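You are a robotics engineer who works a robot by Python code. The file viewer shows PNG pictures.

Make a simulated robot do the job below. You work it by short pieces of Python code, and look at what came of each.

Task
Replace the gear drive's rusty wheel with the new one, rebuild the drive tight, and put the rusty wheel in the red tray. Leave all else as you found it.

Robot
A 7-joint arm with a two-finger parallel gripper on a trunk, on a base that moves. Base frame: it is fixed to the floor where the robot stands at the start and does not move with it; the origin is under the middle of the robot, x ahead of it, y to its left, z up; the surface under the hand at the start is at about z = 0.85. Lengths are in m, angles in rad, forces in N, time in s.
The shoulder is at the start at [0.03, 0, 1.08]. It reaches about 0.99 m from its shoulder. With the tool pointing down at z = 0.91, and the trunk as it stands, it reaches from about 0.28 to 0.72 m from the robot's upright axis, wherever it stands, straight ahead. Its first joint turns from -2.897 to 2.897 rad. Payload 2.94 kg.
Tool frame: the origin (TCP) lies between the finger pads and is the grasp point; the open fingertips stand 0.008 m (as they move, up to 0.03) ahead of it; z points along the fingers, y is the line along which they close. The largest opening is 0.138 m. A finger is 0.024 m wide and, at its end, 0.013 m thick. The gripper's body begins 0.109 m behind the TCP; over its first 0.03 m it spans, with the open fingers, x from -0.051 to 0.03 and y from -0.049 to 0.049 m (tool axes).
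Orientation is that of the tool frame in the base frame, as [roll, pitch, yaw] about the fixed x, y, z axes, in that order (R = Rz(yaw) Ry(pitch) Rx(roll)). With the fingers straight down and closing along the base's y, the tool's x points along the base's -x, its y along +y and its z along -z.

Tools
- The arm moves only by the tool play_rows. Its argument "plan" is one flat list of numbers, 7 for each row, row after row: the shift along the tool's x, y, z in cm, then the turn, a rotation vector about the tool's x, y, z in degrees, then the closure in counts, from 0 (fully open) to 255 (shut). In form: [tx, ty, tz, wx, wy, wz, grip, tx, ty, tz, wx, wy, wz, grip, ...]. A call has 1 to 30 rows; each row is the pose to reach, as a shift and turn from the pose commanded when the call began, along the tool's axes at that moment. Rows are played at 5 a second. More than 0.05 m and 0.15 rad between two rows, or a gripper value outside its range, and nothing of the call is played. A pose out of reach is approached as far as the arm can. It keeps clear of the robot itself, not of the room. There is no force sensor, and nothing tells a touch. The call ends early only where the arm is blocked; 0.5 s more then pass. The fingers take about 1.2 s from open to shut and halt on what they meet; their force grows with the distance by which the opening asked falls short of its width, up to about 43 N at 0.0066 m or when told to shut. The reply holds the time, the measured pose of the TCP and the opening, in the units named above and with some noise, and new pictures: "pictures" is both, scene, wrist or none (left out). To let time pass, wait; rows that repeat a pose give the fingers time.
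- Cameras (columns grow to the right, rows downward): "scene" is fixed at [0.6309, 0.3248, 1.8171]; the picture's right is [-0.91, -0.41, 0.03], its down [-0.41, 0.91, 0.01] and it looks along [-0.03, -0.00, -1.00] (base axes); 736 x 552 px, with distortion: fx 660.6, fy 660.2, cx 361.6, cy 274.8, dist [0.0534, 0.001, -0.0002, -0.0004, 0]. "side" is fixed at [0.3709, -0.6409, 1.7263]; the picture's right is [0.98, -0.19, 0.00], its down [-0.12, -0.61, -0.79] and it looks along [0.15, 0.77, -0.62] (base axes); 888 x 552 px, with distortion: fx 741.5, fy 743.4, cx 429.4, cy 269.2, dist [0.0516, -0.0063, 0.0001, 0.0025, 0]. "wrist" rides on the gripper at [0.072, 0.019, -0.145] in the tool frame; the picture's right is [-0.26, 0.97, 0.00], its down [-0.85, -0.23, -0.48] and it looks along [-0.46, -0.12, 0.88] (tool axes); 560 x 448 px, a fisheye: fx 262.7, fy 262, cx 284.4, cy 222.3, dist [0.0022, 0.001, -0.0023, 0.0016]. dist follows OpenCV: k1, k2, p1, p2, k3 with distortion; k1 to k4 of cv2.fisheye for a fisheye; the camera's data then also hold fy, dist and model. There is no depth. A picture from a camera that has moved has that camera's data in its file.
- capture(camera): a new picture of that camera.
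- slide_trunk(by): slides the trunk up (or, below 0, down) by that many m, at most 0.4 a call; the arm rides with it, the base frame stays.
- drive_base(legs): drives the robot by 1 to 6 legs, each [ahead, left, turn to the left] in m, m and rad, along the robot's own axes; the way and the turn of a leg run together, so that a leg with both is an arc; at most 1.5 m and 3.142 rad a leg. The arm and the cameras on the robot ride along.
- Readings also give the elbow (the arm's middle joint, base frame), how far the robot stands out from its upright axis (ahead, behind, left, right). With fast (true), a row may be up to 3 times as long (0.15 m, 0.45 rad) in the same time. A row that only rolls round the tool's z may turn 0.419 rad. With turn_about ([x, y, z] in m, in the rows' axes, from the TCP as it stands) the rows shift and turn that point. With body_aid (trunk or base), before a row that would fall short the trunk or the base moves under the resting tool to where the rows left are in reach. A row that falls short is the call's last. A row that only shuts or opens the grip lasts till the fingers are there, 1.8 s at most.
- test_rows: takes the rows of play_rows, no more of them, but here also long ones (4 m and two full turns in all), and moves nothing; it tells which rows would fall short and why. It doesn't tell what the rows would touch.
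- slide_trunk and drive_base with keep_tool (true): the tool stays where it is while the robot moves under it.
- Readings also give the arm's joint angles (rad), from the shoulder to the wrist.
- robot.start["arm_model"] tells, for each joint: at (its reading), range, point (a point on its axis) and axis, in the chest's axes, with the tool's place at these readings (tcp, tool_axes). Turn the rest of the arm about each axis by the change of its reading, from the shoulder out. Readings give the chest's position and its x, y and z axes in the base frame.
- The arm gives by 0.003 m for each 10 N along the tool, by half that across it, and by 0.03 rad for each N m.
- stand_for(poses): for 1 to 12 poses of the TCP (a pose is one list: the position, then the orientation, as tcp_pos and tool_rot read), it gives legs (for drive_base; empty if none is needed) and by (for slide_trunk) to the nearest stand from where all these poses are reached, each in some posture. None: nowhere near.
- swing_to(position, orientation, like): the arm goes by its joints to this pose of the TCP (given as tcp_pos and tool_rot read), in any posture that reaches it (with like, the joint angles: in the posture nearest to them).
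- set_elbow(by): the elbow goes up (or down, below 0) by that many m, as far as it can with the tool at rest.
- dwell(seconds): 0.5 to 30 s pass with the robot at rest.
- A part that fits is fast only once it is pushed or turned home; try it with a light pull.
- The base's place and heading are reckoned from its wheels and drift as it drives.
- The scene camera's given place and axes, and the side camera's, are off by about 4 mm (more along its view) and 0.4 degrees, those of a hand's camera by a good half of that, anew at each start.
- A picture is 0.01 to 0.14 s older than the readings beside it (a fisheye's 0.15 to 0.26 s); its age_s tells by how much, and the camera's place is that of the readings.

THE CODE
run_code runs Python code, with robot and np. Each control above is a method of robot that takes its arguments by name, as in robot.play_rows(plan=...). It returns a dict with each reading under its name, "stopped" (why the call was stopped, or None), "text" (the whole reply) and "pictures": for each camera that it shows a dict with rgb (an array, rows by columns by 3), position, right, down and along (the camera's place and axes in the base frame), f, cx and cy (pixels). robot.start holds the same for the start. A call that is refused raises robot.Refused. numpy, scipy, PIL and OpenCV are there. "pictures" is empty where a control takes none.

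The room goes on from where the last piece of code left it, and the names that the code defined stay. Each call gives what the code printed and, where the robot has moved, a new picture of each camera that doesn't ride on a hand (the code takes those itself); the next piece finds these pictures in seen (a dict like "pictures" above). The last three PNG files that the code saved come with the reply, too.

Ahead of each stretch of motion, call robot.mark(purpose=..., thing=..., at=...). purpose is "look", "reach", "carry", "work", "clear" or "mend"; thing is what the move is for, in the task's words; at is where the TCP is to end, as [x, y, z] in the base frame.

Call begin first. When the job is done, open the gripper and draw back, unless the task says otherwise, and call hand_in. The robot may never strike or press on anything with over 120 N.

Request:
begin()

```text
The code runs in /workdir/runs/start0.
clock: 0.0
tcp_pos: [0.4185, 0.1077, 1.0607]
tool_rot: [-3.141, 0.001, -3.141]
gripper_width: 0.138
joint angles: [-0.244, 0.093, 0.028, 1.873, -0.003, 1.176, 0.274]
elbow: [0.0914, 0.0174, 1.4328]
trunk travel left (down, up): [-0.3, 0.154]
robot x, y, heading: [0.0009, 0.0009, -0.0]
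stands out: [0.47, 0.283, 0.283, 0.283]
chest position: [0.0002, -0.0001, 1.0803]
chest axes: [[1.0, 0.0, 0.0], [0.0, 1.0, 0.0], [0.0, 0.0, 1.0]]
at 0 s; pictures: scene, side
```

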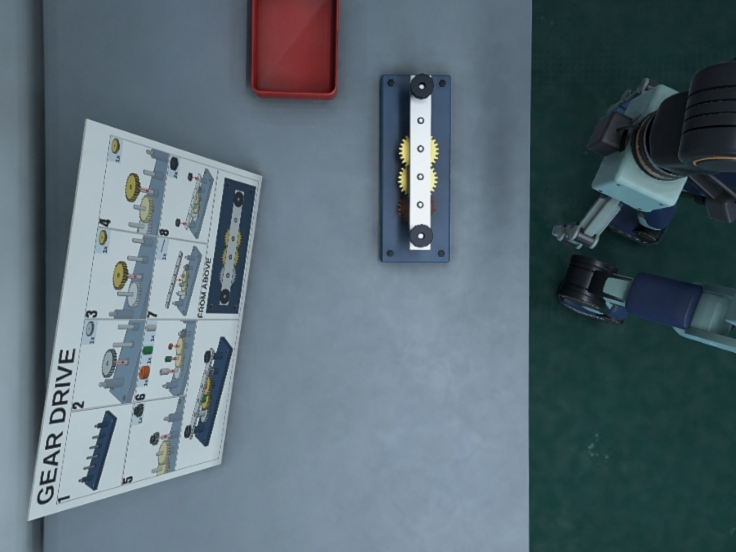

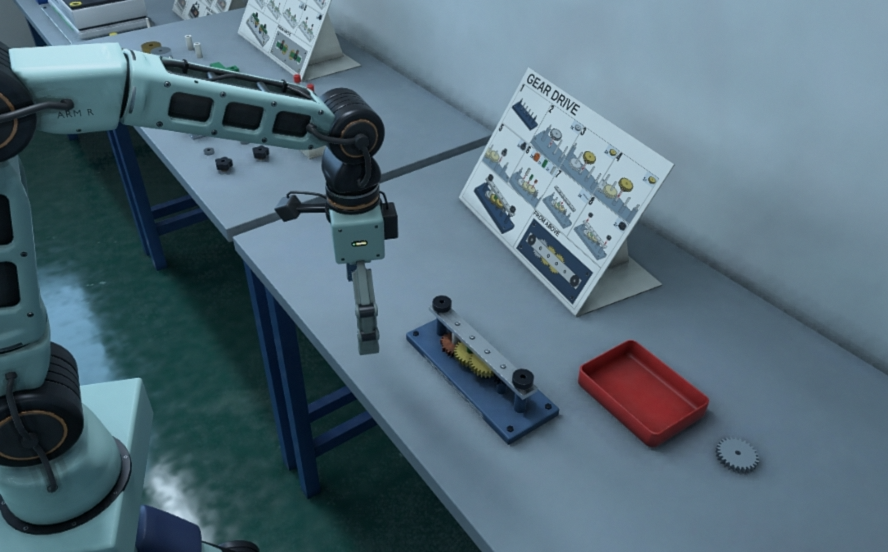

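```python
from PIL import Image
import cv2, os
print(robot.start.keys())
print(robot.start['text'])
print(robot.start['arm_model'])
P=robot.start['pictures']
for k,v in P.items():
    print(k,{a:b for a,b in v.items() if a!='rgb'})
def crop(img,box,s,name,rot=0):
    x0,y0,x1,y1=box
    im=Image.fromarray(img[y0:y1,x0:x1]).resize((int((x1-x0)*s),int((y1-y0)*s)),Image.BICUBIC)
    if rot: im=im.rotate(rot,expand=True)
    im.save(name)
crop(P['scene']['rgb'],(20,100,280,530),3.5,'a.png',-90)
crop(P['side']['rgb'],(390,280,580,450),6,'b.png')
crop(P['scene']['rgb'],(360,60,470,280),5,'c.png')
print(os.getcwd())
```

```text
dict_keys(['stopped', 'text', 'clock', 'tcp_pos', 'tool_rot', 'gripper_width', 'joint angles', 'elbow', 'trunk travel left (down, up)', 'robot x, y, heading', 'stands out', 'chest position', 'chest axes', 'pictures', 'arm_model'])
clock: 0.0
tcp_pos: [0.4185, 0.1077, 1.0607]
tool_rot: [-3.141, 0.001, -3.141]
gripper_width: 0.138
joint angles: [-0.244, 0.093, 0.028, 1.873, -0.003, 1.176, 0.274]
elbow: [0.0914, 0.0174, 1.4328]
trunk travel left (down, up): [-0.3, 0.154]
robot x, y, heading: [0.0009, 0.0009, -0.0]
stands out: [0.47, 0.283, 0.283, 0.283]
chest position: [0.0002, -0.0001, 1.0803]
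chest axes: [[1.0, 0.0, 0.0], [0.0, 1.0, 0.0], [0.0, 0.0, 1.0]]
{'at': [-0.24487, 0.0925, 0.02827, 1.87326, -0.00279, 1.176, 0.27402], 'range': [[-2.86234, 2.86234], [-1.46608, 2.05949], [-2.56563, 2.56563], [0.03491, 2.56563], [-2.86234, 2.86234], [-2.00713, 2.00713], [-3.00197, 3.00197]], 'point': [[0.03, 0.0, -0.14], [0.03, 0.0, 0.0], [0.0397, 0.0024, 0.1075], [0.095, 0.0173, 0.3553], [0.2073, 0.0487, 0.3438], [0.4187, 0.1082, 0.2522], [0.4187, 0.1082, 0.1822]], 'axis': [[0.0, 0.0, -1.0], [-0.2424, 0.9702, 0.0], [0.0896, 0.0224, 0.9957], [-0.2697, 0.9629, 0.0026], [0.8886, 0.2499, -0.3847], [-0.2707, 0.9627, 0.0001], [-0.0001, 0.0001, -1.0]], 'slides': [False, False, False, False, False, False, False], 'tcp': [0.4187, 0.1082, -0.0198], 'tool_axes': [[-1.0, -0.0001, 0.0001], [-0.0001, 1.0, 0.0001], [-0.0001, 0.0001, -1.0]]}
scene {'position': array([0.6309, 0.3248, 1.8171]), 'right': array([-0.9105, -0.4125,  0.0292]), 'down': array([-0.4124,  0.911 ,  0.0099]), 'along': array([-0.0307, -0.003 , -0.9995]), 'f': 660.6, 'cx': 361.6, 'cy': 274.8, 'fy': 660.2, 'dist': array([ 0.0534,  0.001 , -0.0002, -0.0004,  0.    ]), 'model': 'radial', 'age_s': 0.065}
wrist {'position': array([0.3457, 0.1263, 1.2052]), 'right': array([2.624e-01, 9.650e-01, 1.000e-04]), 'down': array([ 0.8483, -0.2308,  0.4765]), 'along': array([ 0.4598, -0.125 , -0.8791]), 'f': 262.7, 'cx': 284.4, 'cy': 222.3, 'fy': 262.0, 'dist': array([ 0.0022,  0.001 , -0.0023,  0.0016]), 'model': 'fisheye', 'age_s': 0.222}
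side {'position': array([ 0.3709, -0.6409,  1.7263]), 'right': array([ 0.9823, -0.1876,  0.    ]), 'down': array([-0.1162, -0.6086, -0.785 ]), 'along': array([ 0.1472,  0.771 , -0.6196]), 'f': 741.5, 'cx': 429.4, 'cy': 269.2, 'fy': 743.4, 'dist': array([ 0.0516, -0.0063,  0.0001,  0.0025,  0.    ]), 'model': 'radial', 'age_s': 0.071}
/workdir/runs/start0
at 0 s; pictures: a.png, b.png, c.png
```

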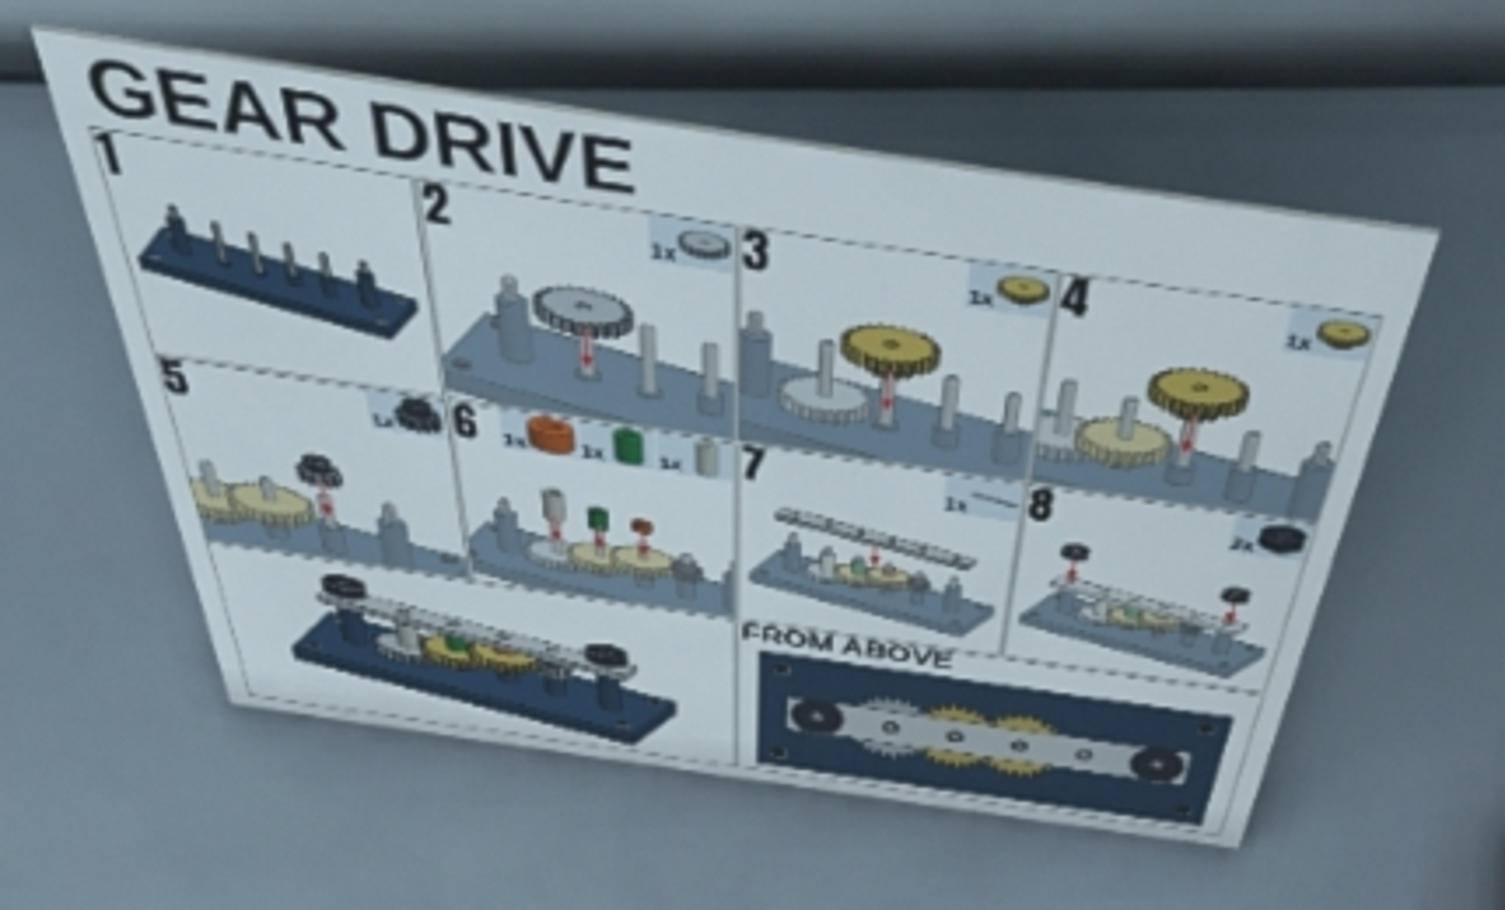

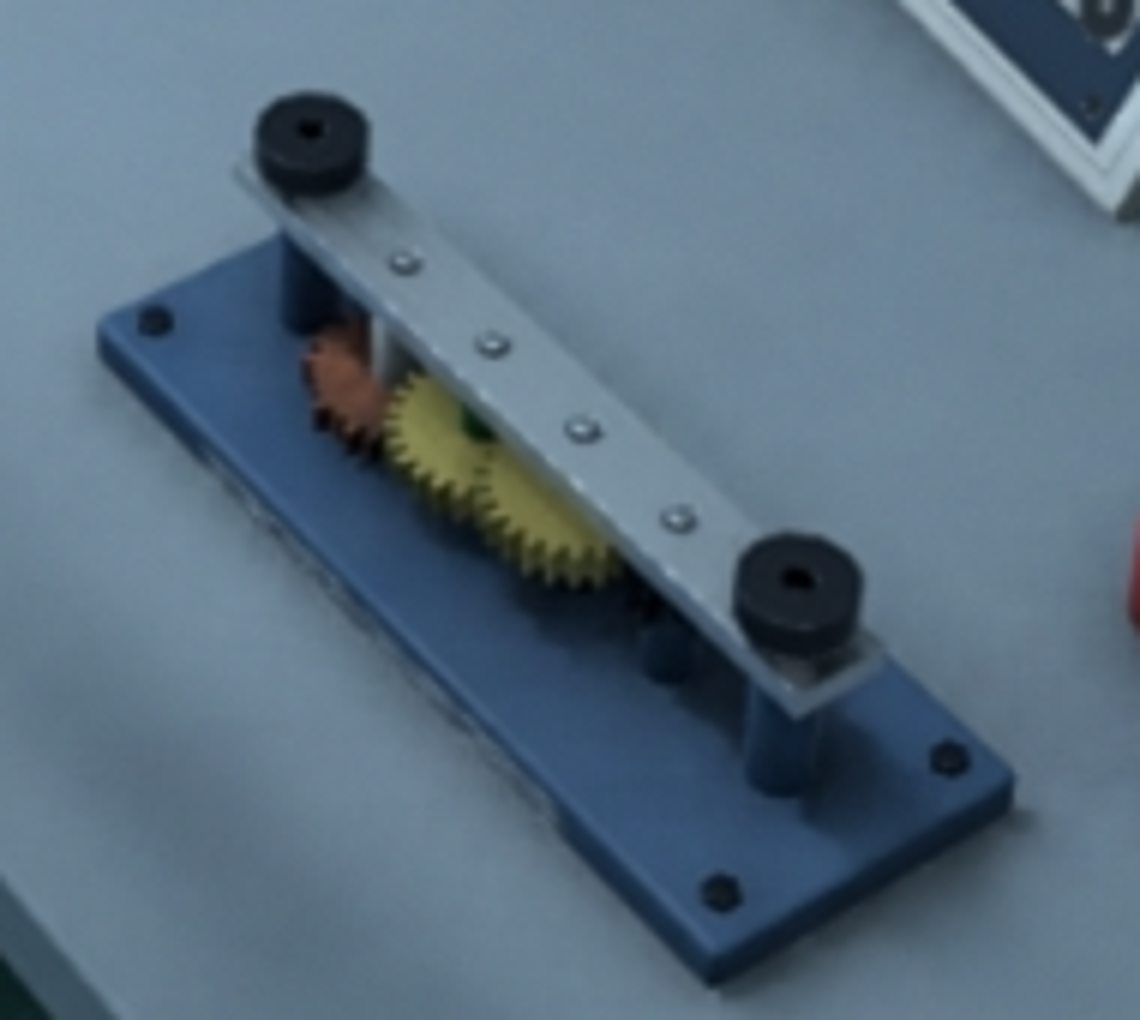

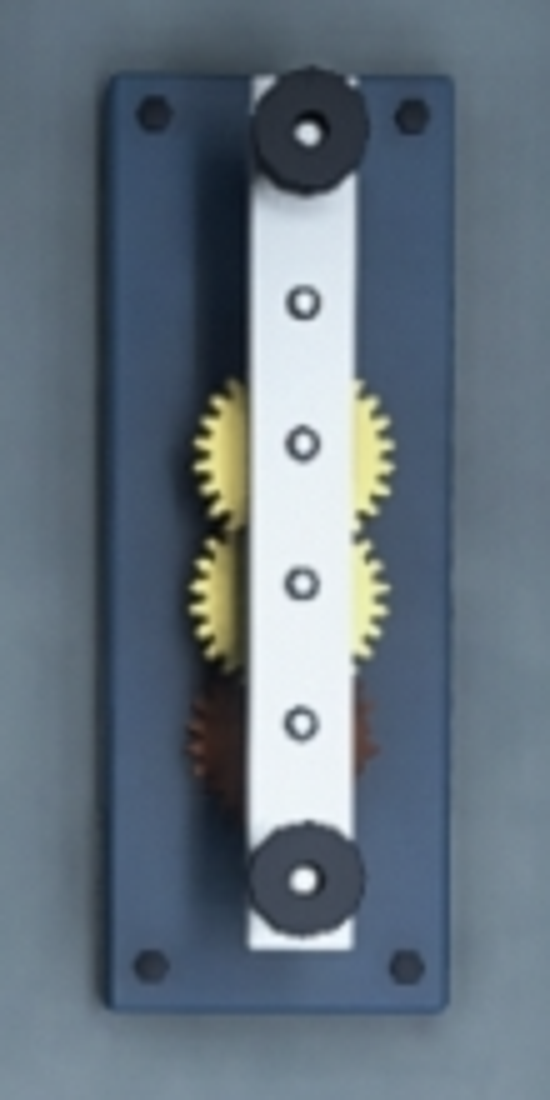

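```python
from scipy.spatial.transform import Rotation as Rot
from scipy.optimize import least_squares
def camR(c): 
    M=np.array([c['right'],c['down'],c['along']],float)
    u,s,vt=np.linalg.svd(M); return u@vt
def Kof(c): return np.array([[c['f'],0,c['cx']],[0,c.get('fy',c['f']),c['cy']],[0,0,1]],float)
def proj(c,X):
    X=np.atleast_2d(np.array(X,float)); Xc=(X-c['position'])@camR(c).T
    if c['model']=='fisheye':
        r=np.hypot(Xc[:,0],Xc[:,1]); th=np.arctan2(r,Xc[:,2]); k=c['dist']
        td=th*(1+k[0]*th**2+k[1]*th**4+k[2]*th**6+k[3]*th**8)
        s=td/np.maximum(r,1e-12)
        return np.stack([c['f']*Xc[:,0]*s+c['cx'],c['fy']*Xc[:,1]*s+c['cy']],1)
    p,_=cv2.projectPoints(Xc.reshape(-1,1,3),np.zeros(3),np.zeros(3),Kof(c),np.array(c['dist'],float))
    return p.reshape(-1,2)
def ray(c,uv):
    uv=np.atleast_2d(np.array(uv,float))
    if c['model']=='fisheye':
        x=(uv[:,0]-c['cx'])/c['f']; y=(uv[:,1]-c['cy'])/c['fy']; td=np.hypot(x,y); th=td.copy(); k=c['dist']
        for _ in range(20): th=td/(1+k[0]*th**2+k[1]*th**4+k[2]*th**6+k[3]*th**8)
        s=np.sin(th)/np.maximum(td,1e-12); d=np.stack([x*s,y*s,np.cos(th)],1)
    else:
        n=cv2.undistortPoints(uv.reshape(-1,1,2),Kof(c),np.array(c['dist'],float)).reshape(-1,2)
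        d=np.c_[n,np.ones(len(n))]; d/=np.linalg.norm(d,axis=1)[:,None]
    return d@camR(c)
def onz(c,uv,z):
    d=ray(c,uv); t=(z-c['position'][2])/d[:,2]; return c['position']+d*t[:,None]
def tri(obs):
    A=np.zeros((3,3)); b=np.zeros(3)
    for c,uv in obs:
        d=ray(c,uv)[0]; M=np.eye(3)-np.outer(d,d); A+=M; b+=M@c['position']
    X=np.linalg.solve(A,b)
    return X,[np.round(proj(c,X)[0]-np.array(uv),2) for c,uv in obs]
np.set_printoptions(precision=4,suppress=True,linewidth=160)
S0,D0,W0=P['scene'],P['side'],P['wrist']
def sc(x,y): return (360+(x+.5)/5-.5,60+(y+.5)/5-.5)
def sd(x,y): return (390+(x+.5)/6-.5,280+(y+.5)/6-.5)
pairs={'boltA':((151,966),(948,0)),}
pts={'s1':((301,723),(404,261)),'s2':((302,583),(492,343)),'s3':((302,443),(583,429)),'s4':((303,302),(678,518)),
'nutL':((307,878),(311,128)),'nutR':((311,129),(797,577)),'b_nearL':((407,967),(154,320)),'b_nearR':((412,116),(720,891)),'b_farR':((154,114),(948,758)),
'barRnear':((357,75),(797,703)),'barRfar':((251,75),(886,645)),'barLnear':((353,948),(235,168))}
for k,(a,b) in pts.items():
    X,e=tri([(S0,sc(*a)),(D0,sd(*b))]); print(k,X,e)
Image.fromarray(W0['rgb']).resize((1400,1120),Image.BICUBIC).save('a.png')
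crop(D0['rgb'],(450,55,690,325),5,'b.png')
crop(D0['rgb'],(570,330,780,490),6,'c.png')
```

```text
s1 [0.574  0.2033 0.9338] [array([-1.32, -1.09]), array([-1.44, -0.11])]
s2 [0.5894 0.169  0.9334] [array([-1.42, -1.19]), array([-1.61, -0.09])]
s3 [0.6049 0.1349 0.9327] [array([-1.42, -1.22]), array([-1.65, -0.07])]
s4 [0.6202 0.1007 0.9325] [array([-1.43, -1.26]), array([-1.72, -0.04])]
nutL [0.5568 0.2419 0.95  ] [array([-1.34, -1.09]), array([-1.41, -0.13])]
nutR [0.6376 0.0626 0.9476] [array([-1.7 , -1.55]), array([-2.11, -0.01])]
b_nearL [0.5144 0.2468 0.883 ] [array([-1.16, -0.93]), array([-1.26, -0.16])]
b_nearR [0.6133 0.0273 0.8808] [array([-1.51, -1.36]), array([-1.99, -0.06])]
b_farR [0.68   0.0572 0.8808] [array([-1.59, -1.48]), array([-2.05,  0.02])]
barRnear [0.6323 0.0392 0.9301] [array([-1.56, -1.43]), array([-1.99, -0.02])]
barRfar [0.6579 0.0516 0.9317] [array([-1.52, -1.41]), array([-1.92,  0.01])]
barLnear [0.537  0.2518 0.9307] [array([-1.89, -1.53]), array([-2.  , -0.23])]
at 0 s; pictures: a.png, b.png, c.png
```

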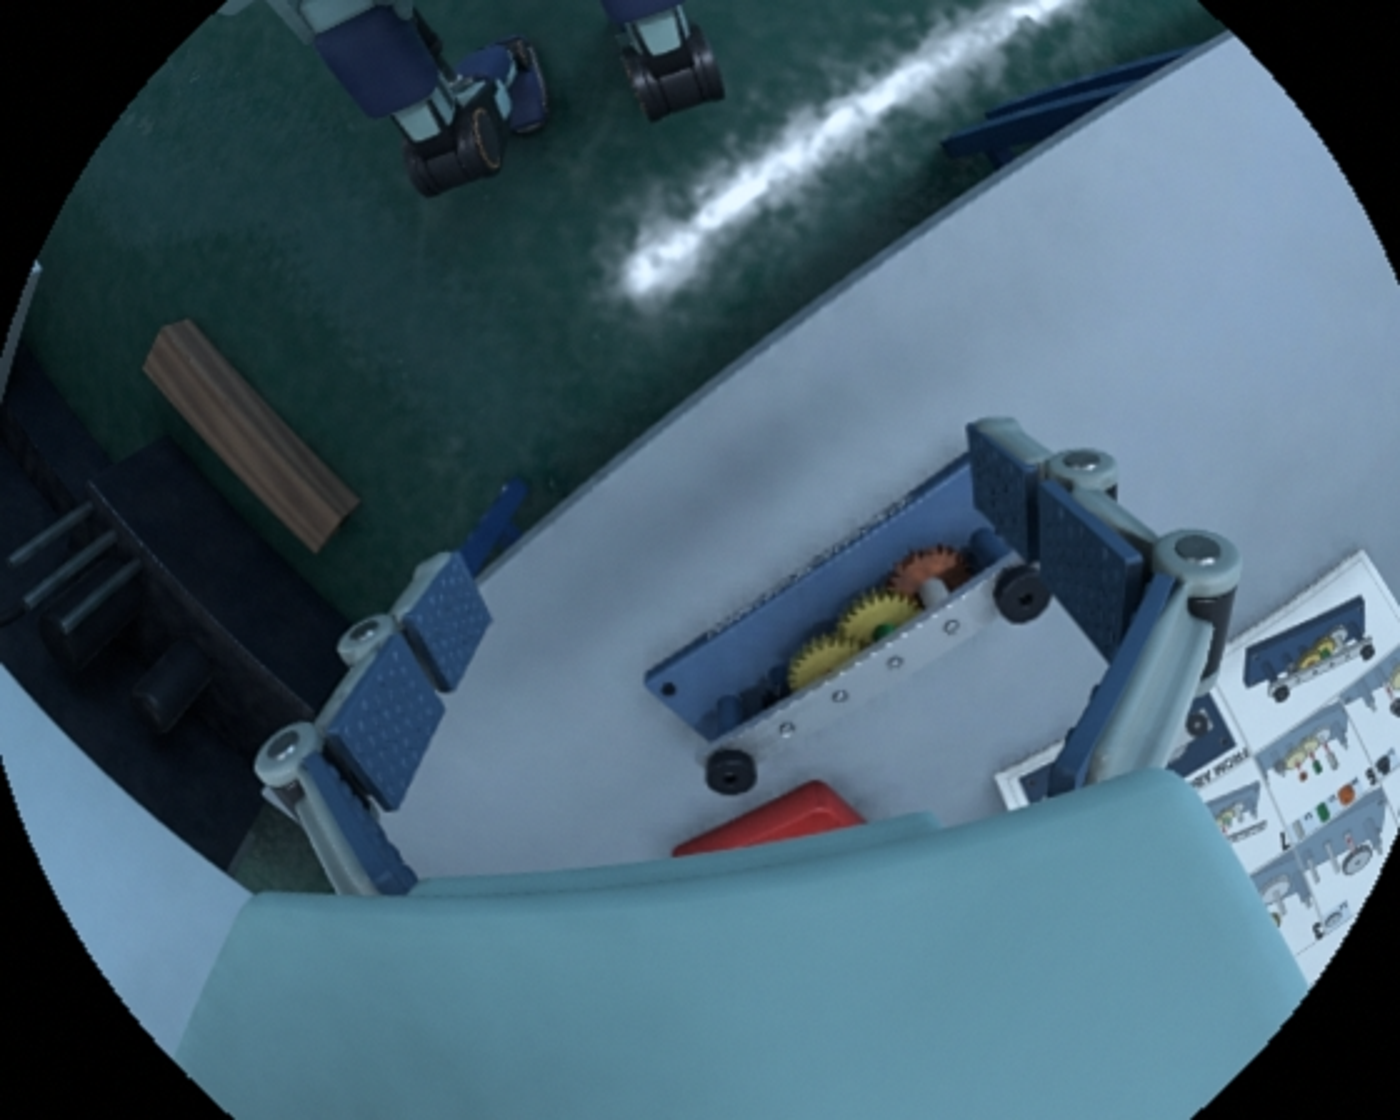

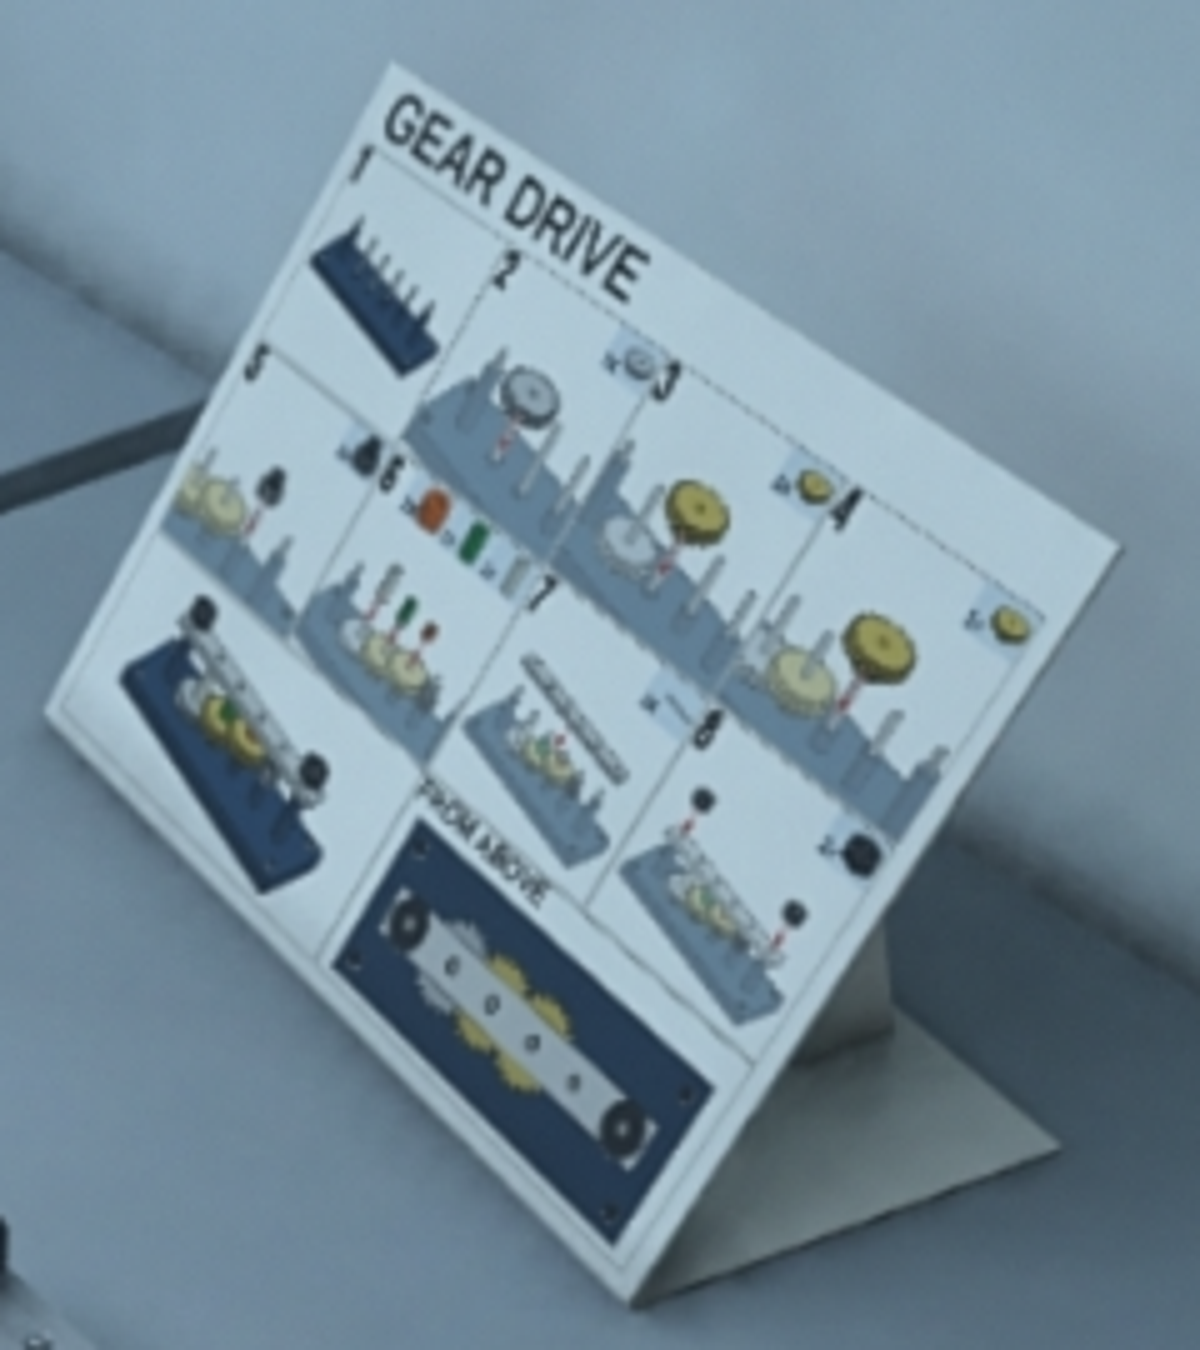

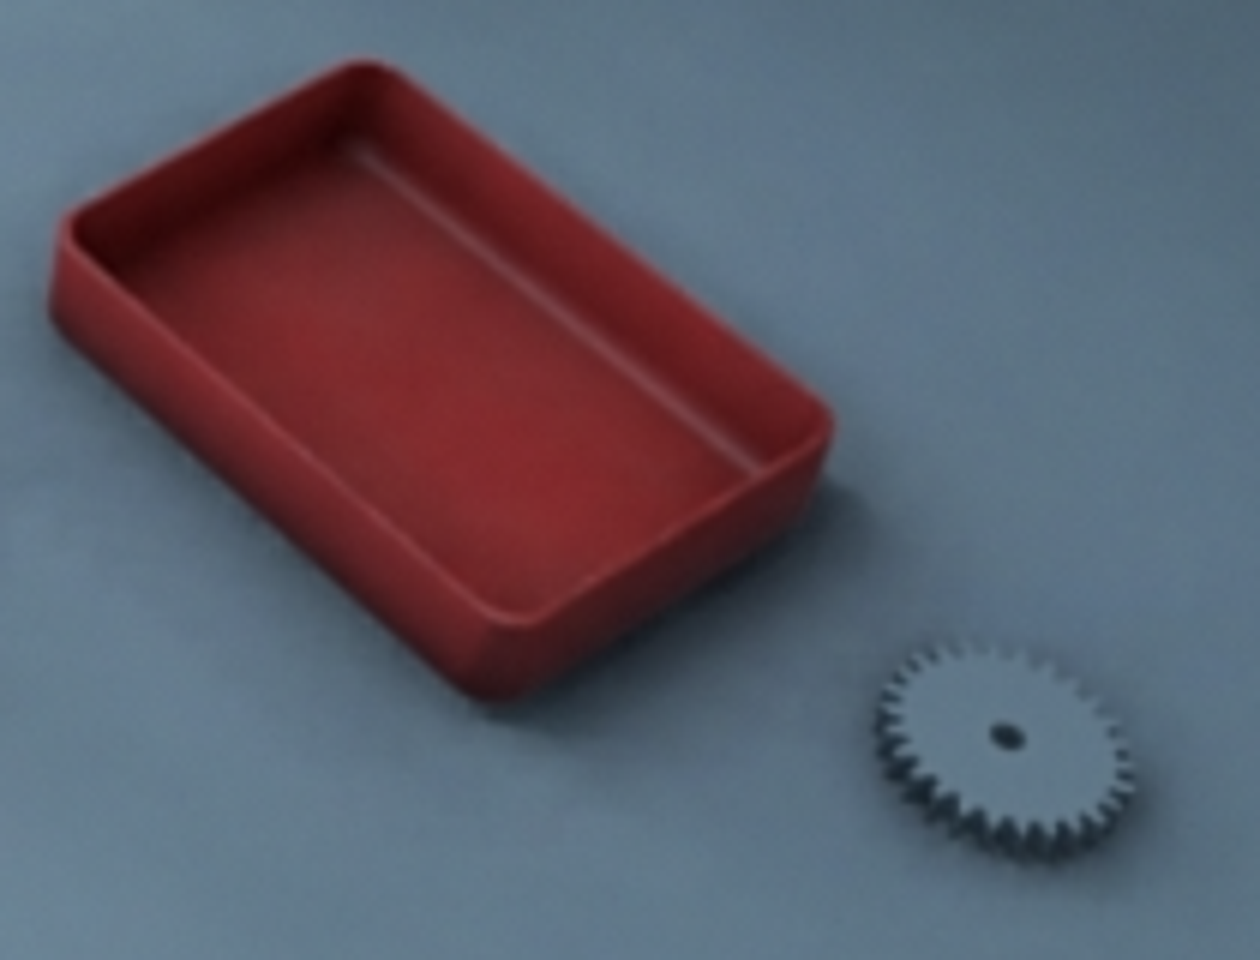

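```python
def cap(cam,n=6):
    rs=[robot.capture(camera=cam) for _ in range(n)]
    cs=[r['pictures'][cam] for r in rs]
    c=dict(cs[-1]); c['rgb']=np.mean([x['rgb'].astype(np.float32) for x in cs],0)
    for k in ['position','right','down','along']: c[k]=np.mean([x[k] for x in cs],0)
    c['r']=rs[-1]
    if 'tcp_pos' in rs[-1]:
        c['tcp']=np.mean([r['tcp_pos'] for r in rs],0)
        c['R']=Rot.from_euler('xyz',[r['tool_rot'] for r in rs]).mean().as_matrix()
    return c
def crop(img,box,s,name=None,rot=0,gam=1.0,gain=1.0):
    x0,y0,x1,y1=[int(v) for v in box]
    a=np.clip(img[y0:y1,x0:x1].astype(np.float32)*gain/255,0,1)**gam*255
    a=cv2.resize(a,None,fx=s,fy=s,interpolation=cv2.INTER_CUBIC)
    im=Image.fromarray(np.clip(a,0,255).astype(np.uint8))
    if rot: im=im.rotate(rot,expand=True)
    if name: im.save(name)
    return im
S1=cap('scene',10); D1=cap('side',10); W1=cap('wrist',10)
print(W1['r']['text']); print(W1['r'].keys())
crop(W1['rgb'],(250,170,440,330),7,'a.png',gam=0.7)
crop(D1['rgb'],(400,285,570,450),7,'b.png',gam=0.7)
# rectify card
src=np.float32([[28,520],[86,119],[263,177],[221,463]])
dst=np.float32([[0,0],[1600,0],[1600,1130],[0,1130]])
H=cv2.getPerspectiveTransform(src,dst)
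Image.fromarray(np.clip(cv2.warpPerspective(S1['rgb'],H,(1600,1130),flags=cv2.INTER_CUBIC)*1.25,0,255).astype(np.uint8)).save('c.png')
print('new wheel',onz(D1,(570+1007/6,330+737/6),0.87))
print('edge',onz(S1,[(531,0),(529,275),(529,550)],0.86))
print('tray',onz(D1,[(570+a/6,330+b/6) for a,b in [(60,225),(370,55),(840,420),(515,630)]],0.89))
print('card',onz(S1,[(263,177),(221,463)],0.86))
```

```text
taken
dict_keys(['stopped', 'text', 'taken', 'pictures'])
new wheel [[ 0.9216 -0.0645  0.87  ]]
edge [[ 0.5426 -0.1383  0.86  ]
 [ 0.3793  0.2216  0.86  ]
 [ 0.2158  0.5853  0.86  ]]
tray [[ 0.7532  0.1144  0.89  ]
 [ 0.8567  0.1594  0.89  ]
 [ 0.9177  0.017   0.89  ]
 [ 0.8122 -0.0296  0.89  ]]
card [[0.7887 0.2522 0.86  ]
 [0.6738 0.6513 0.86  ]]
at 0 s; pictures: a.png, b.png, c.png
```

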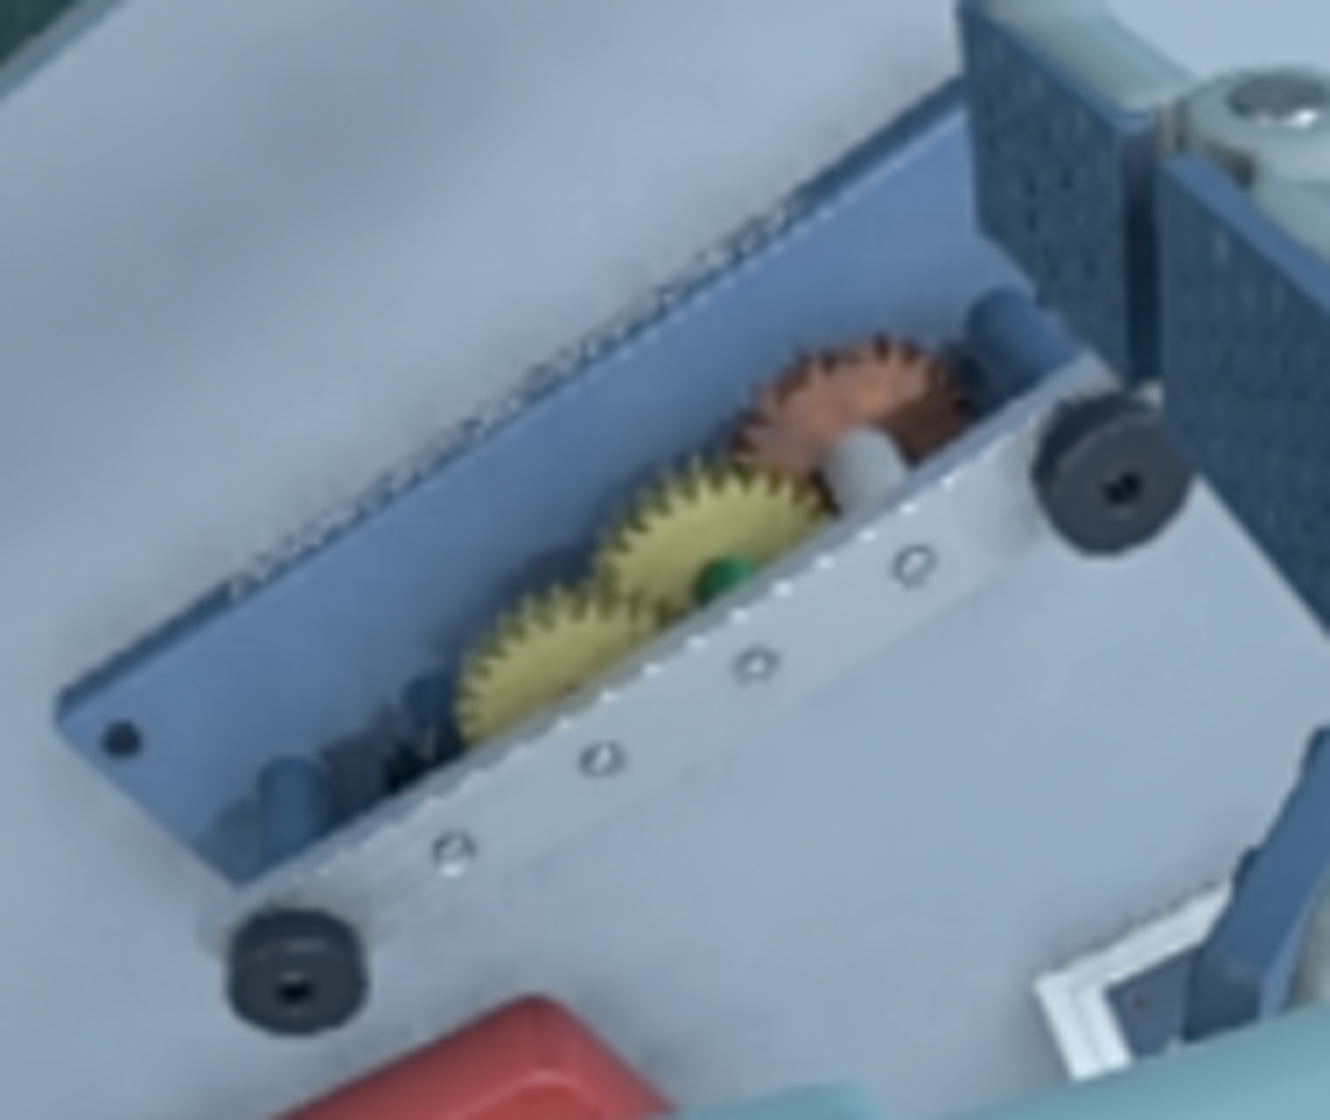

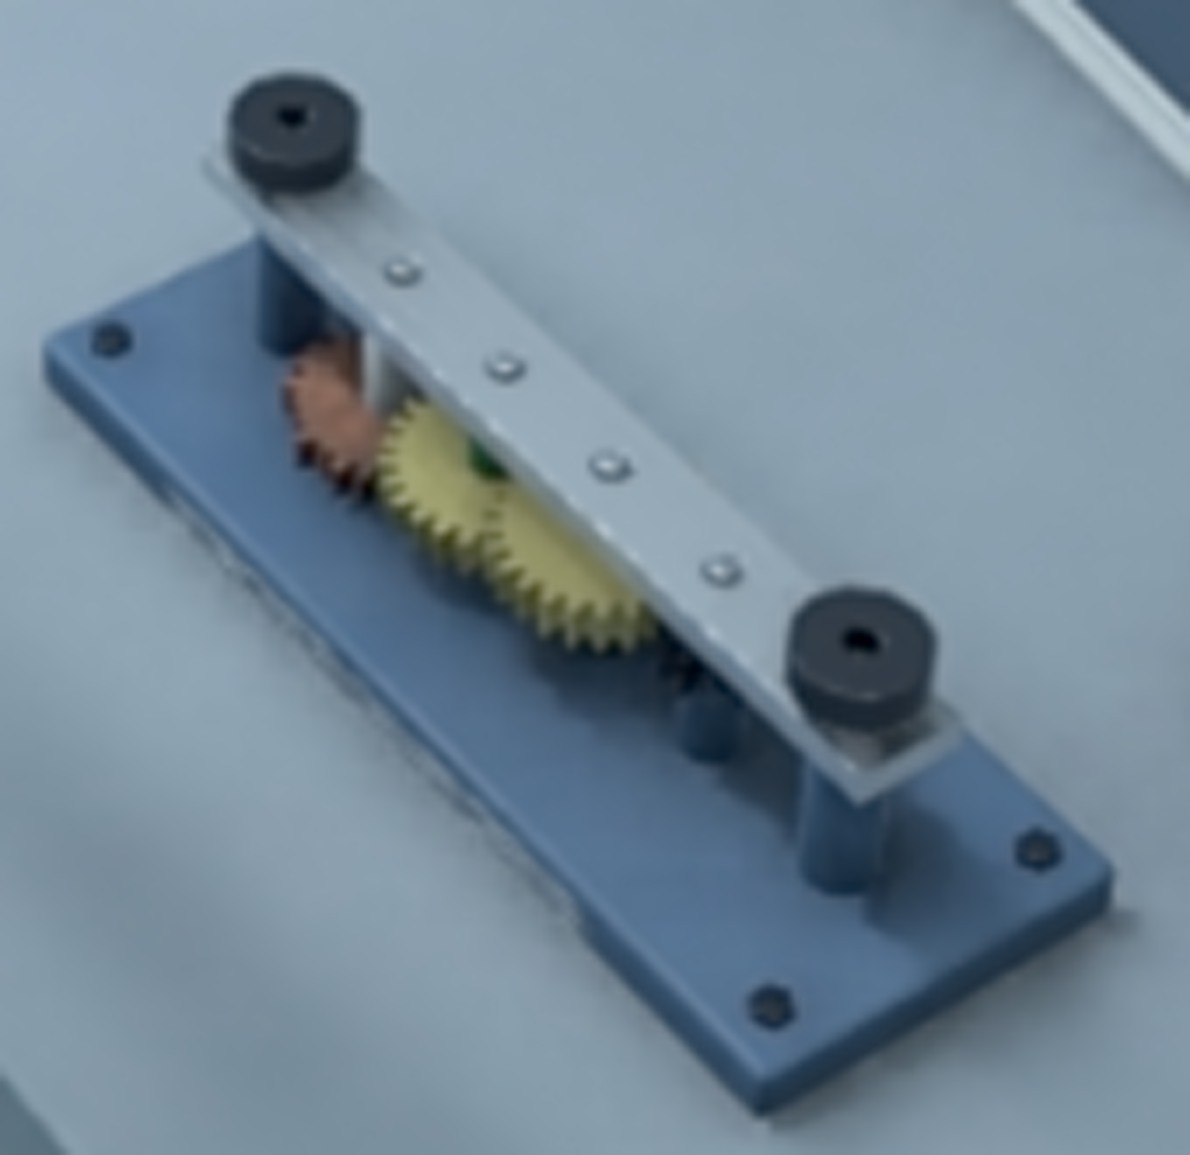

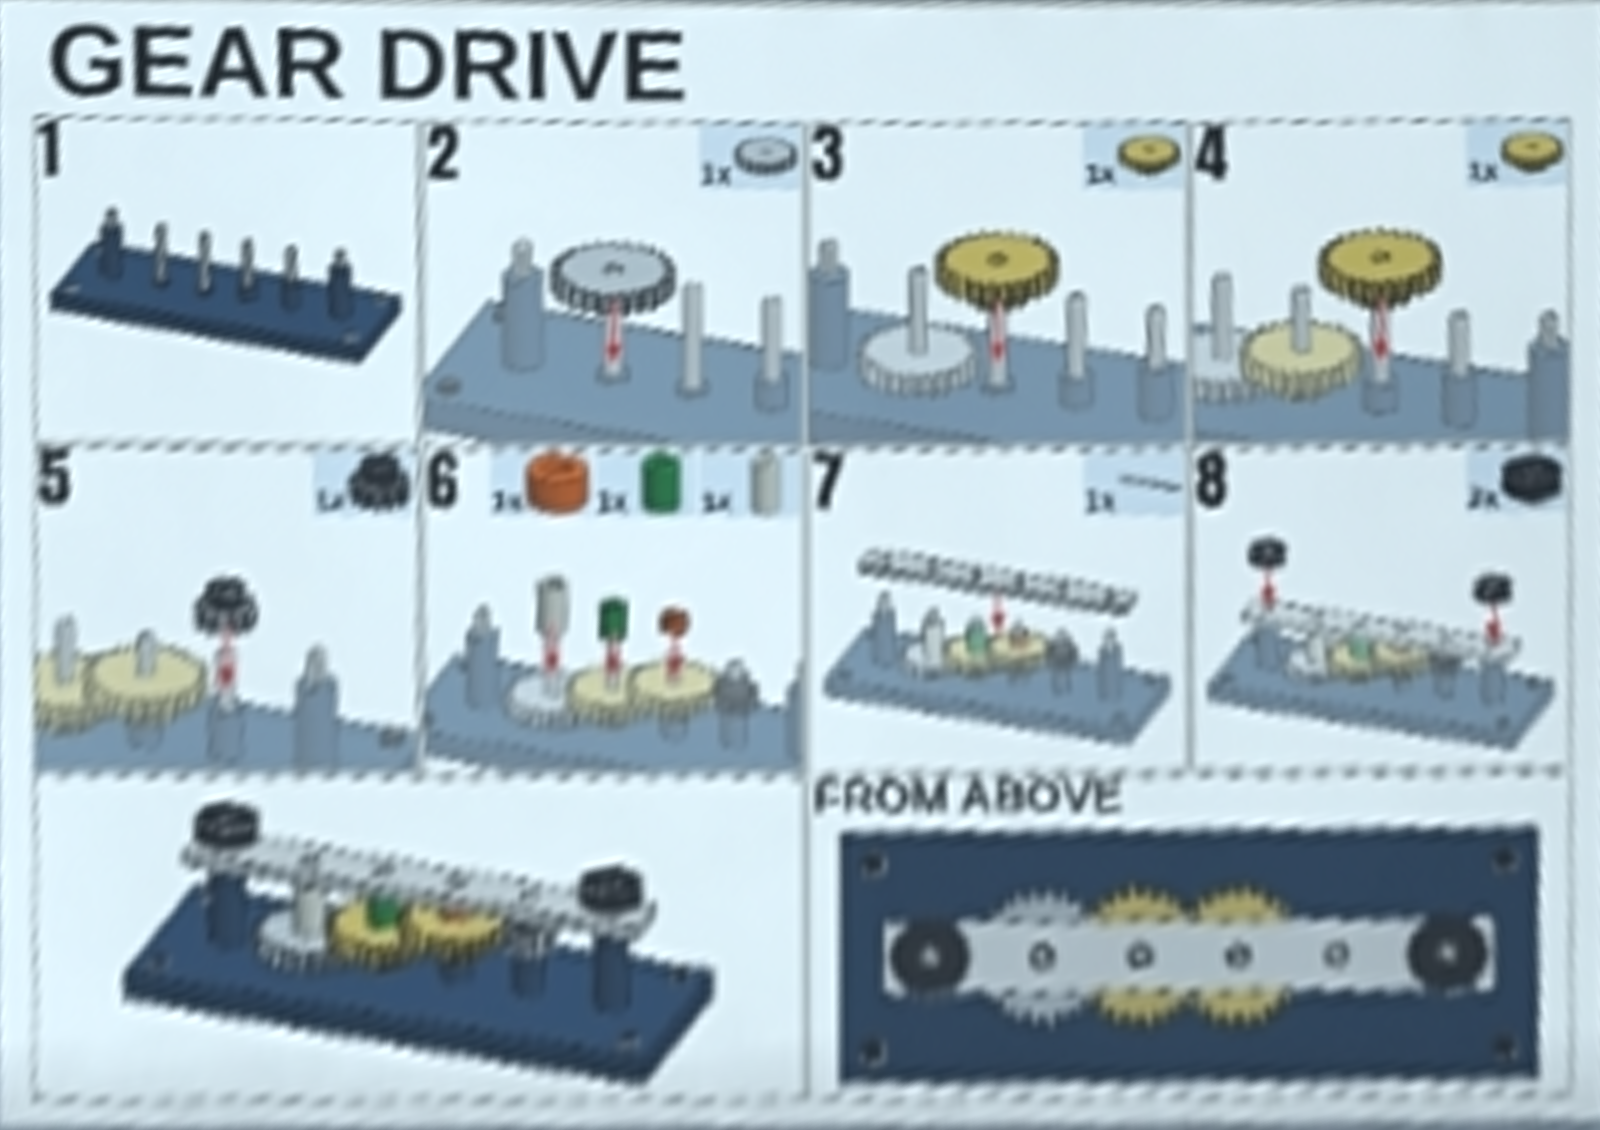

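```python
def up(box,s): return lambda x,y:(box[0]+(x+.5)/s-.5,box[1]+(y+.5)/s-.5)
w=up((250,170),7)
wp={'s1':(914,564),'s2':(755,664),'s3':(601,759),'s4':(453,852),'nutL':(1120,487),'nutR':(294,988),'b_nearR':(122,739)}
for k in wp:
    a,b=pts[k]
    print(k,'SW',*tri([(S1,sc(*a)),(W1,w(*wp[k]))]))
    print('   DW',*tri([(D1,sd(*b)),(W1,w(*wp[k]))]))
    print('   all',*tri([(S1,sc(*a)),(D1,sd(*b)),(W1,w(*wp[k]))]))
# plate corners (top and bottom) in side view
d=up((400,285),7)
Xc=onz(D1,d(764,1072),0.878)[0]; print(Xc)
for z in [0.878,0.87,0.866,0.862]:
    print(z,(proj(D1,[Xc[0],Xc[1],z])[0]-np.array([400,285])+.5)*7)
import inspect
print([m for m in dir(robot) if not m.startswith('_')])
def Rtool(yaw): return Rot.from_euler('xyz',[np.pi,0,yaw]).as_matrix()
print(Rtool(np.pi))
yawL=np.arctan2(0.912,-0.41); print(yawL)
r=robot.stand_for(poses=[[0.92,-0.065,0.885,np.pi,0,yawL],[0.92,-0.065,0.96,np.pi,0,yawL],[0.557,0.242,0.96,np.pi,0,yawL],[0.83,0.06,0.95,np.pi,0,yawL]]); print(r['text'])
```

```text
s1 SW [0.571  0.2018 0.9209] [array([ 0.  , -0.21]), array([ 0.16, -0.12])]
   DW [0.5732 0.2035 0.9268] [array([-2.05,  3.11]), array([2.69, 3.27])]
   all [0.5722 0.203  0.9279] [array([-0.54, -0.31]), array([-2.57,  2.94]), array([2.49, 3.24])]
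s2 SW [0.5864 0.1672 0.9205] [array([ 0.02, -0.16]), array([ 0.13, -0.09])]
   DW [0.5888 0.1693 0.9263] [array([-2.19,  3.21]), array([2.64, 3.32])]
   all [0.5877 0.1687 0.9274] [array([-0.64, -0.26]), array([-2.79,  3.03]), array([2.33, 3.33])]
s3 SW [0.6021 0.1328 0.9203] [array([ 0.02, -0.12]), array([ 0.09, -0.06])]
   DW [0.6044 0.1351 0.9258] [array([-2.21,  3.16]), array([2.46, 3.19])]
   all [0.6032 0.1345 0.9269] [array([-0.67, -0.19]), array([-2.82,  2.99]), array([2.09, 3.21])]
s4 SW [0.6176 0.0984 0.9218] [array([ 0.06, -0.21]), array([ 0.17, -0.09])]
   DW [0.62   0.1005 0.9265] [array([-2.07,  2.92]), array([2.14, 2.84])]
   all [0.6188 0.1001 0.9275] [array([-0.74, -0.33]), array([-2.75,  2.74]), array([1.81, 2.79])]
nutL SW [0.5537 0.2406 0.936 ] [array([-0.05, -0.48]), array([ 0.36, -0.31])]
   DW [0.5559 0.2418 0.9427] [array([-2. ,  3.4]), array([3.16, 3.55])]
   all [0.555  0.2415 0.9435] [array([-0.54, -0.55]), array([-2.5 ,  3.24]), array([3.17, 3.37])]
nutR SW [0.6348 0.0593 0.9359] [array([ 0.17, -0.41]), array([ 0.34, -0.15])]
   DW [0.6374 0.0617 0.9413] [array([-2.43,  3.51]), array([2.41, 3.25])]
   all [0.6361 0.0616 0.9421] [array([-0.84, -0.53]), array([-3.25,  3.29]), array([2.13, 3.13])]
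b_nearR SW [0.6103 0.0245 0.8693] [array([ 0.01, -0.03]), array([ 0.02, -0.01])]
   DW [0.6127 0.0272 0.8748] [array([-2.67,  2.8 ]), array([1.86, 2.82])]
   all [0.6116 0.0269 0.8759] [array([-0.77, -0.14]), array([-3.3 ,  2.61]), array([1.43, 2.79])]
[0.611  0.0123 0.878 ]
0.878 [ 764.5 1072.5]
0.87 [ 762.0158 1097.8283]
0.866 [ 760.7829 1110.4076]
0.862 [ 759.5559 1122.9309]
['Refused', 'start']
[[-1.  0.  0.]
 [ 0.  1.  0.]
 [ 0.  0. -1.]]
1.993285455862396
legs: [[0.375, -0.225, 0.0]]
by: 0.0
at 0 s; pictures: scene, side
```

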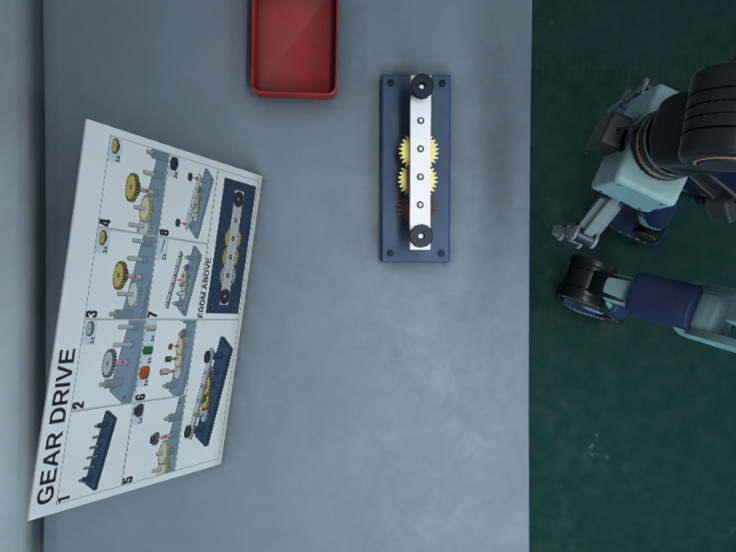

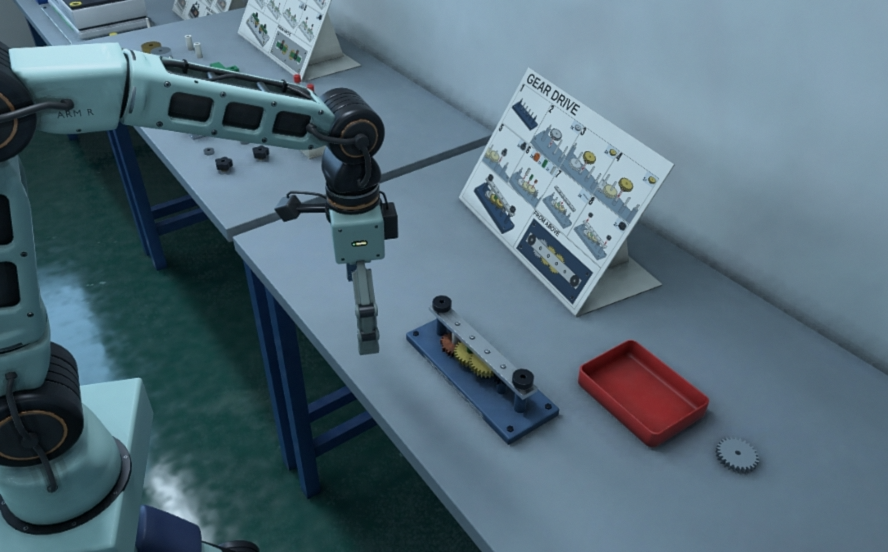

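```python
def adj(c,p):
    c2=dict(c); R=camR(c)@Rot.from_rotvec(p[3:6]).as_matrix().T
    c2['position']=np.array(c['position'])+p[:3]; c2['right'],c2['down'],c2['along']=R; return c2
obs={k:{'S':sc(*a),'D':sd(*b)} for k,(a,b) in pts.items()}
for k in wp: obs[k]['W']=w(*wp[k])
obs['c1']={'S':(263,177),'D':(450+634/5,55+1306/5)}
obs['c2']={'S':(86,119),'D':(450+1120/5,55+546/5)}
obs['c3']={'S':(28,520),'D':(450+392/5,55+62/5)}
obs['c4']={'S':(221,463),'D':(450+44/5,55+712/5)}
keys=list(obs)
cams0={'S':S1,'D':D1,'W':W1}
X0=np.array([tri([(cams0[c],uv) for c,uv in obs[k].items()])[0] for k in keys])
def res(p):
    cs={n:adj(cams0[n],p[6*i:6*i+6]) for i,n in enumerate('SDW')}
    X=p[18:].reshape(-1,3); r=[]
    for j,k in enumerate(keys):
        for n,uv in obs[k].items(): r+=list((proj(cs[n],X[j])[0]-uv)/(0.3 if k[0]!='c' else 1))
    for i,s in enumerate([1,1,.55]): r+=list(p[6*i:6*i+3]/0.004/s)+list(p[6*i+3:6*i+6]/0.007/s)
    zs=[X[keys.index(k)][2] for k in ['s1','s2','s3','s4']]; r+=list(np.diff(zs)/0.0002)
    zs=[X[keys.index(k)][2] for k in ['c1','c4']]; r+=list(np.diff(zs)/0.001)
    return np.array(r)
s=least_squares(res,np.r_[np.zeros(18),X0.ravel()]); print(s.x[:18].reshape(3,6),s.cost)
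for k,X in zip(keys,s.x[18:].reshape(-1,3)): print(k,X)
Sc=adj(S1,s.x[:6]); Dc=adj(D1,s.x[6:12]); Wc=adj(W1,s.x[12:18])
zt=0.858
print('new wheel',onz(Dc,(570+1007/6,330+737/6),zt+0.01))
print('edge',onz(Sc,[(531,0),(529,275),(529,550)],zt))
print('tray',onz(Dc,[(570+a/6,330+b/6) for a,b in [(60,225),(370,55),(840,420),(515,630)]],zt+0.028))
print('right leg',onz(Wc,(520/2.5,487/2.5),0.0),'left leg',onz(Dc,(310,493),0))
```

```text
[[-0.0004 -0.0004  0.0005  0.0008 -0.0026 -0.002 ]
 [-0.0004 -0.0011 -0.0019 -0.0065  0.0049  0.0015]
 [ 0.0003  0.0005  0.0004  0.0002  0.0002  0.0005]] 12.956289788106972
s1 [0.5723 0.2024 0.9199]
s2 [0.5878 0.1677 0.9199]
s3 [0.6033 0.1332 0.9199]
s4 [0.6191 0.0985 0.92  ]
nutL [0.5549 0.2414 0.9356]
nutR [0.6363 0.0597 0.9356]
b_nearL [0.512  0.2467 0.8678]
b_nearR [0.6119 0.0245 0.8681]
b_farR [0.6792 0.0545 0.8678]
barRnear [0.631  0.0364 0.9182]
barRfar [0.6569 0.0488 0.9197]
barLnear [0.5347 0.2517 0.9161]
c1 [0.7938 0.251  0.8531]
c2 [0.9381 0.2928 1.1143]
c3 [0.8212 0.6966 1.1127]
c4 [0.6768 0.6543 0.8531]
new wheel [[ 0.9121 -0.0746  0.868 ]]
edge [[ 0.5436 -0.1388  0.858 ]
 [ 0.3807  0.2222  0.858 ]
 [ 0.2176  0.5868  0.858 ]]
tray [[ 0.7454  0.1042  0.886 ]
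 [ 0.8479  0.1484  0.886 ]
 [ 0.9091  0.0074  0.886 ]
 [ 0.8047 -0.0384  0.886 ]]
right leg [[ 0.7202 -0.3776  0.    ]] left leg [[ 0.2694  0.5896 -0.    ]]
at 0 s; pictures: none, as the robot has not moved
```

```python
robot.mark(purpose="reach",thing="right nut of the gear drive",at=[0.636,0.060,0.953])
r=robot.drive_base(legs=[[0.228,-0.150,0.0]])
print(r['text'])
W2=cap('wrist',8)
crop(W2['rgb'],(0,0,560,448),2.5,'a.png')
```

```text
clock: 2.2
tcp_pos: [0.6506, -0.0387, 1.0597]
tool_rot: [-3.14, -0.002, -3.136]
gripper_width: 0.138
joint angles: [-0.244, 0.093, 0.028, 1.873, -0.002, 1.176, 0.274]
elbow: [0.3275, -0.1293, 1.4358]
trunk travel left (down, up): [-0.3, 0.154]
robot x, y, heading: [0.2325, -0.1441, 0.005]
stands out: [0.47, 0.283, 0.283, 0.283]
chest position: [0.2328, -0.1481, 1.0803]
chest axes: [[1.0, 0.006, -0.0002], [-0.006, 1.0, 0.0001], [0.0002, -0.0001, 1.0]]
at 2 s; pictures: scene, side, a.png
```

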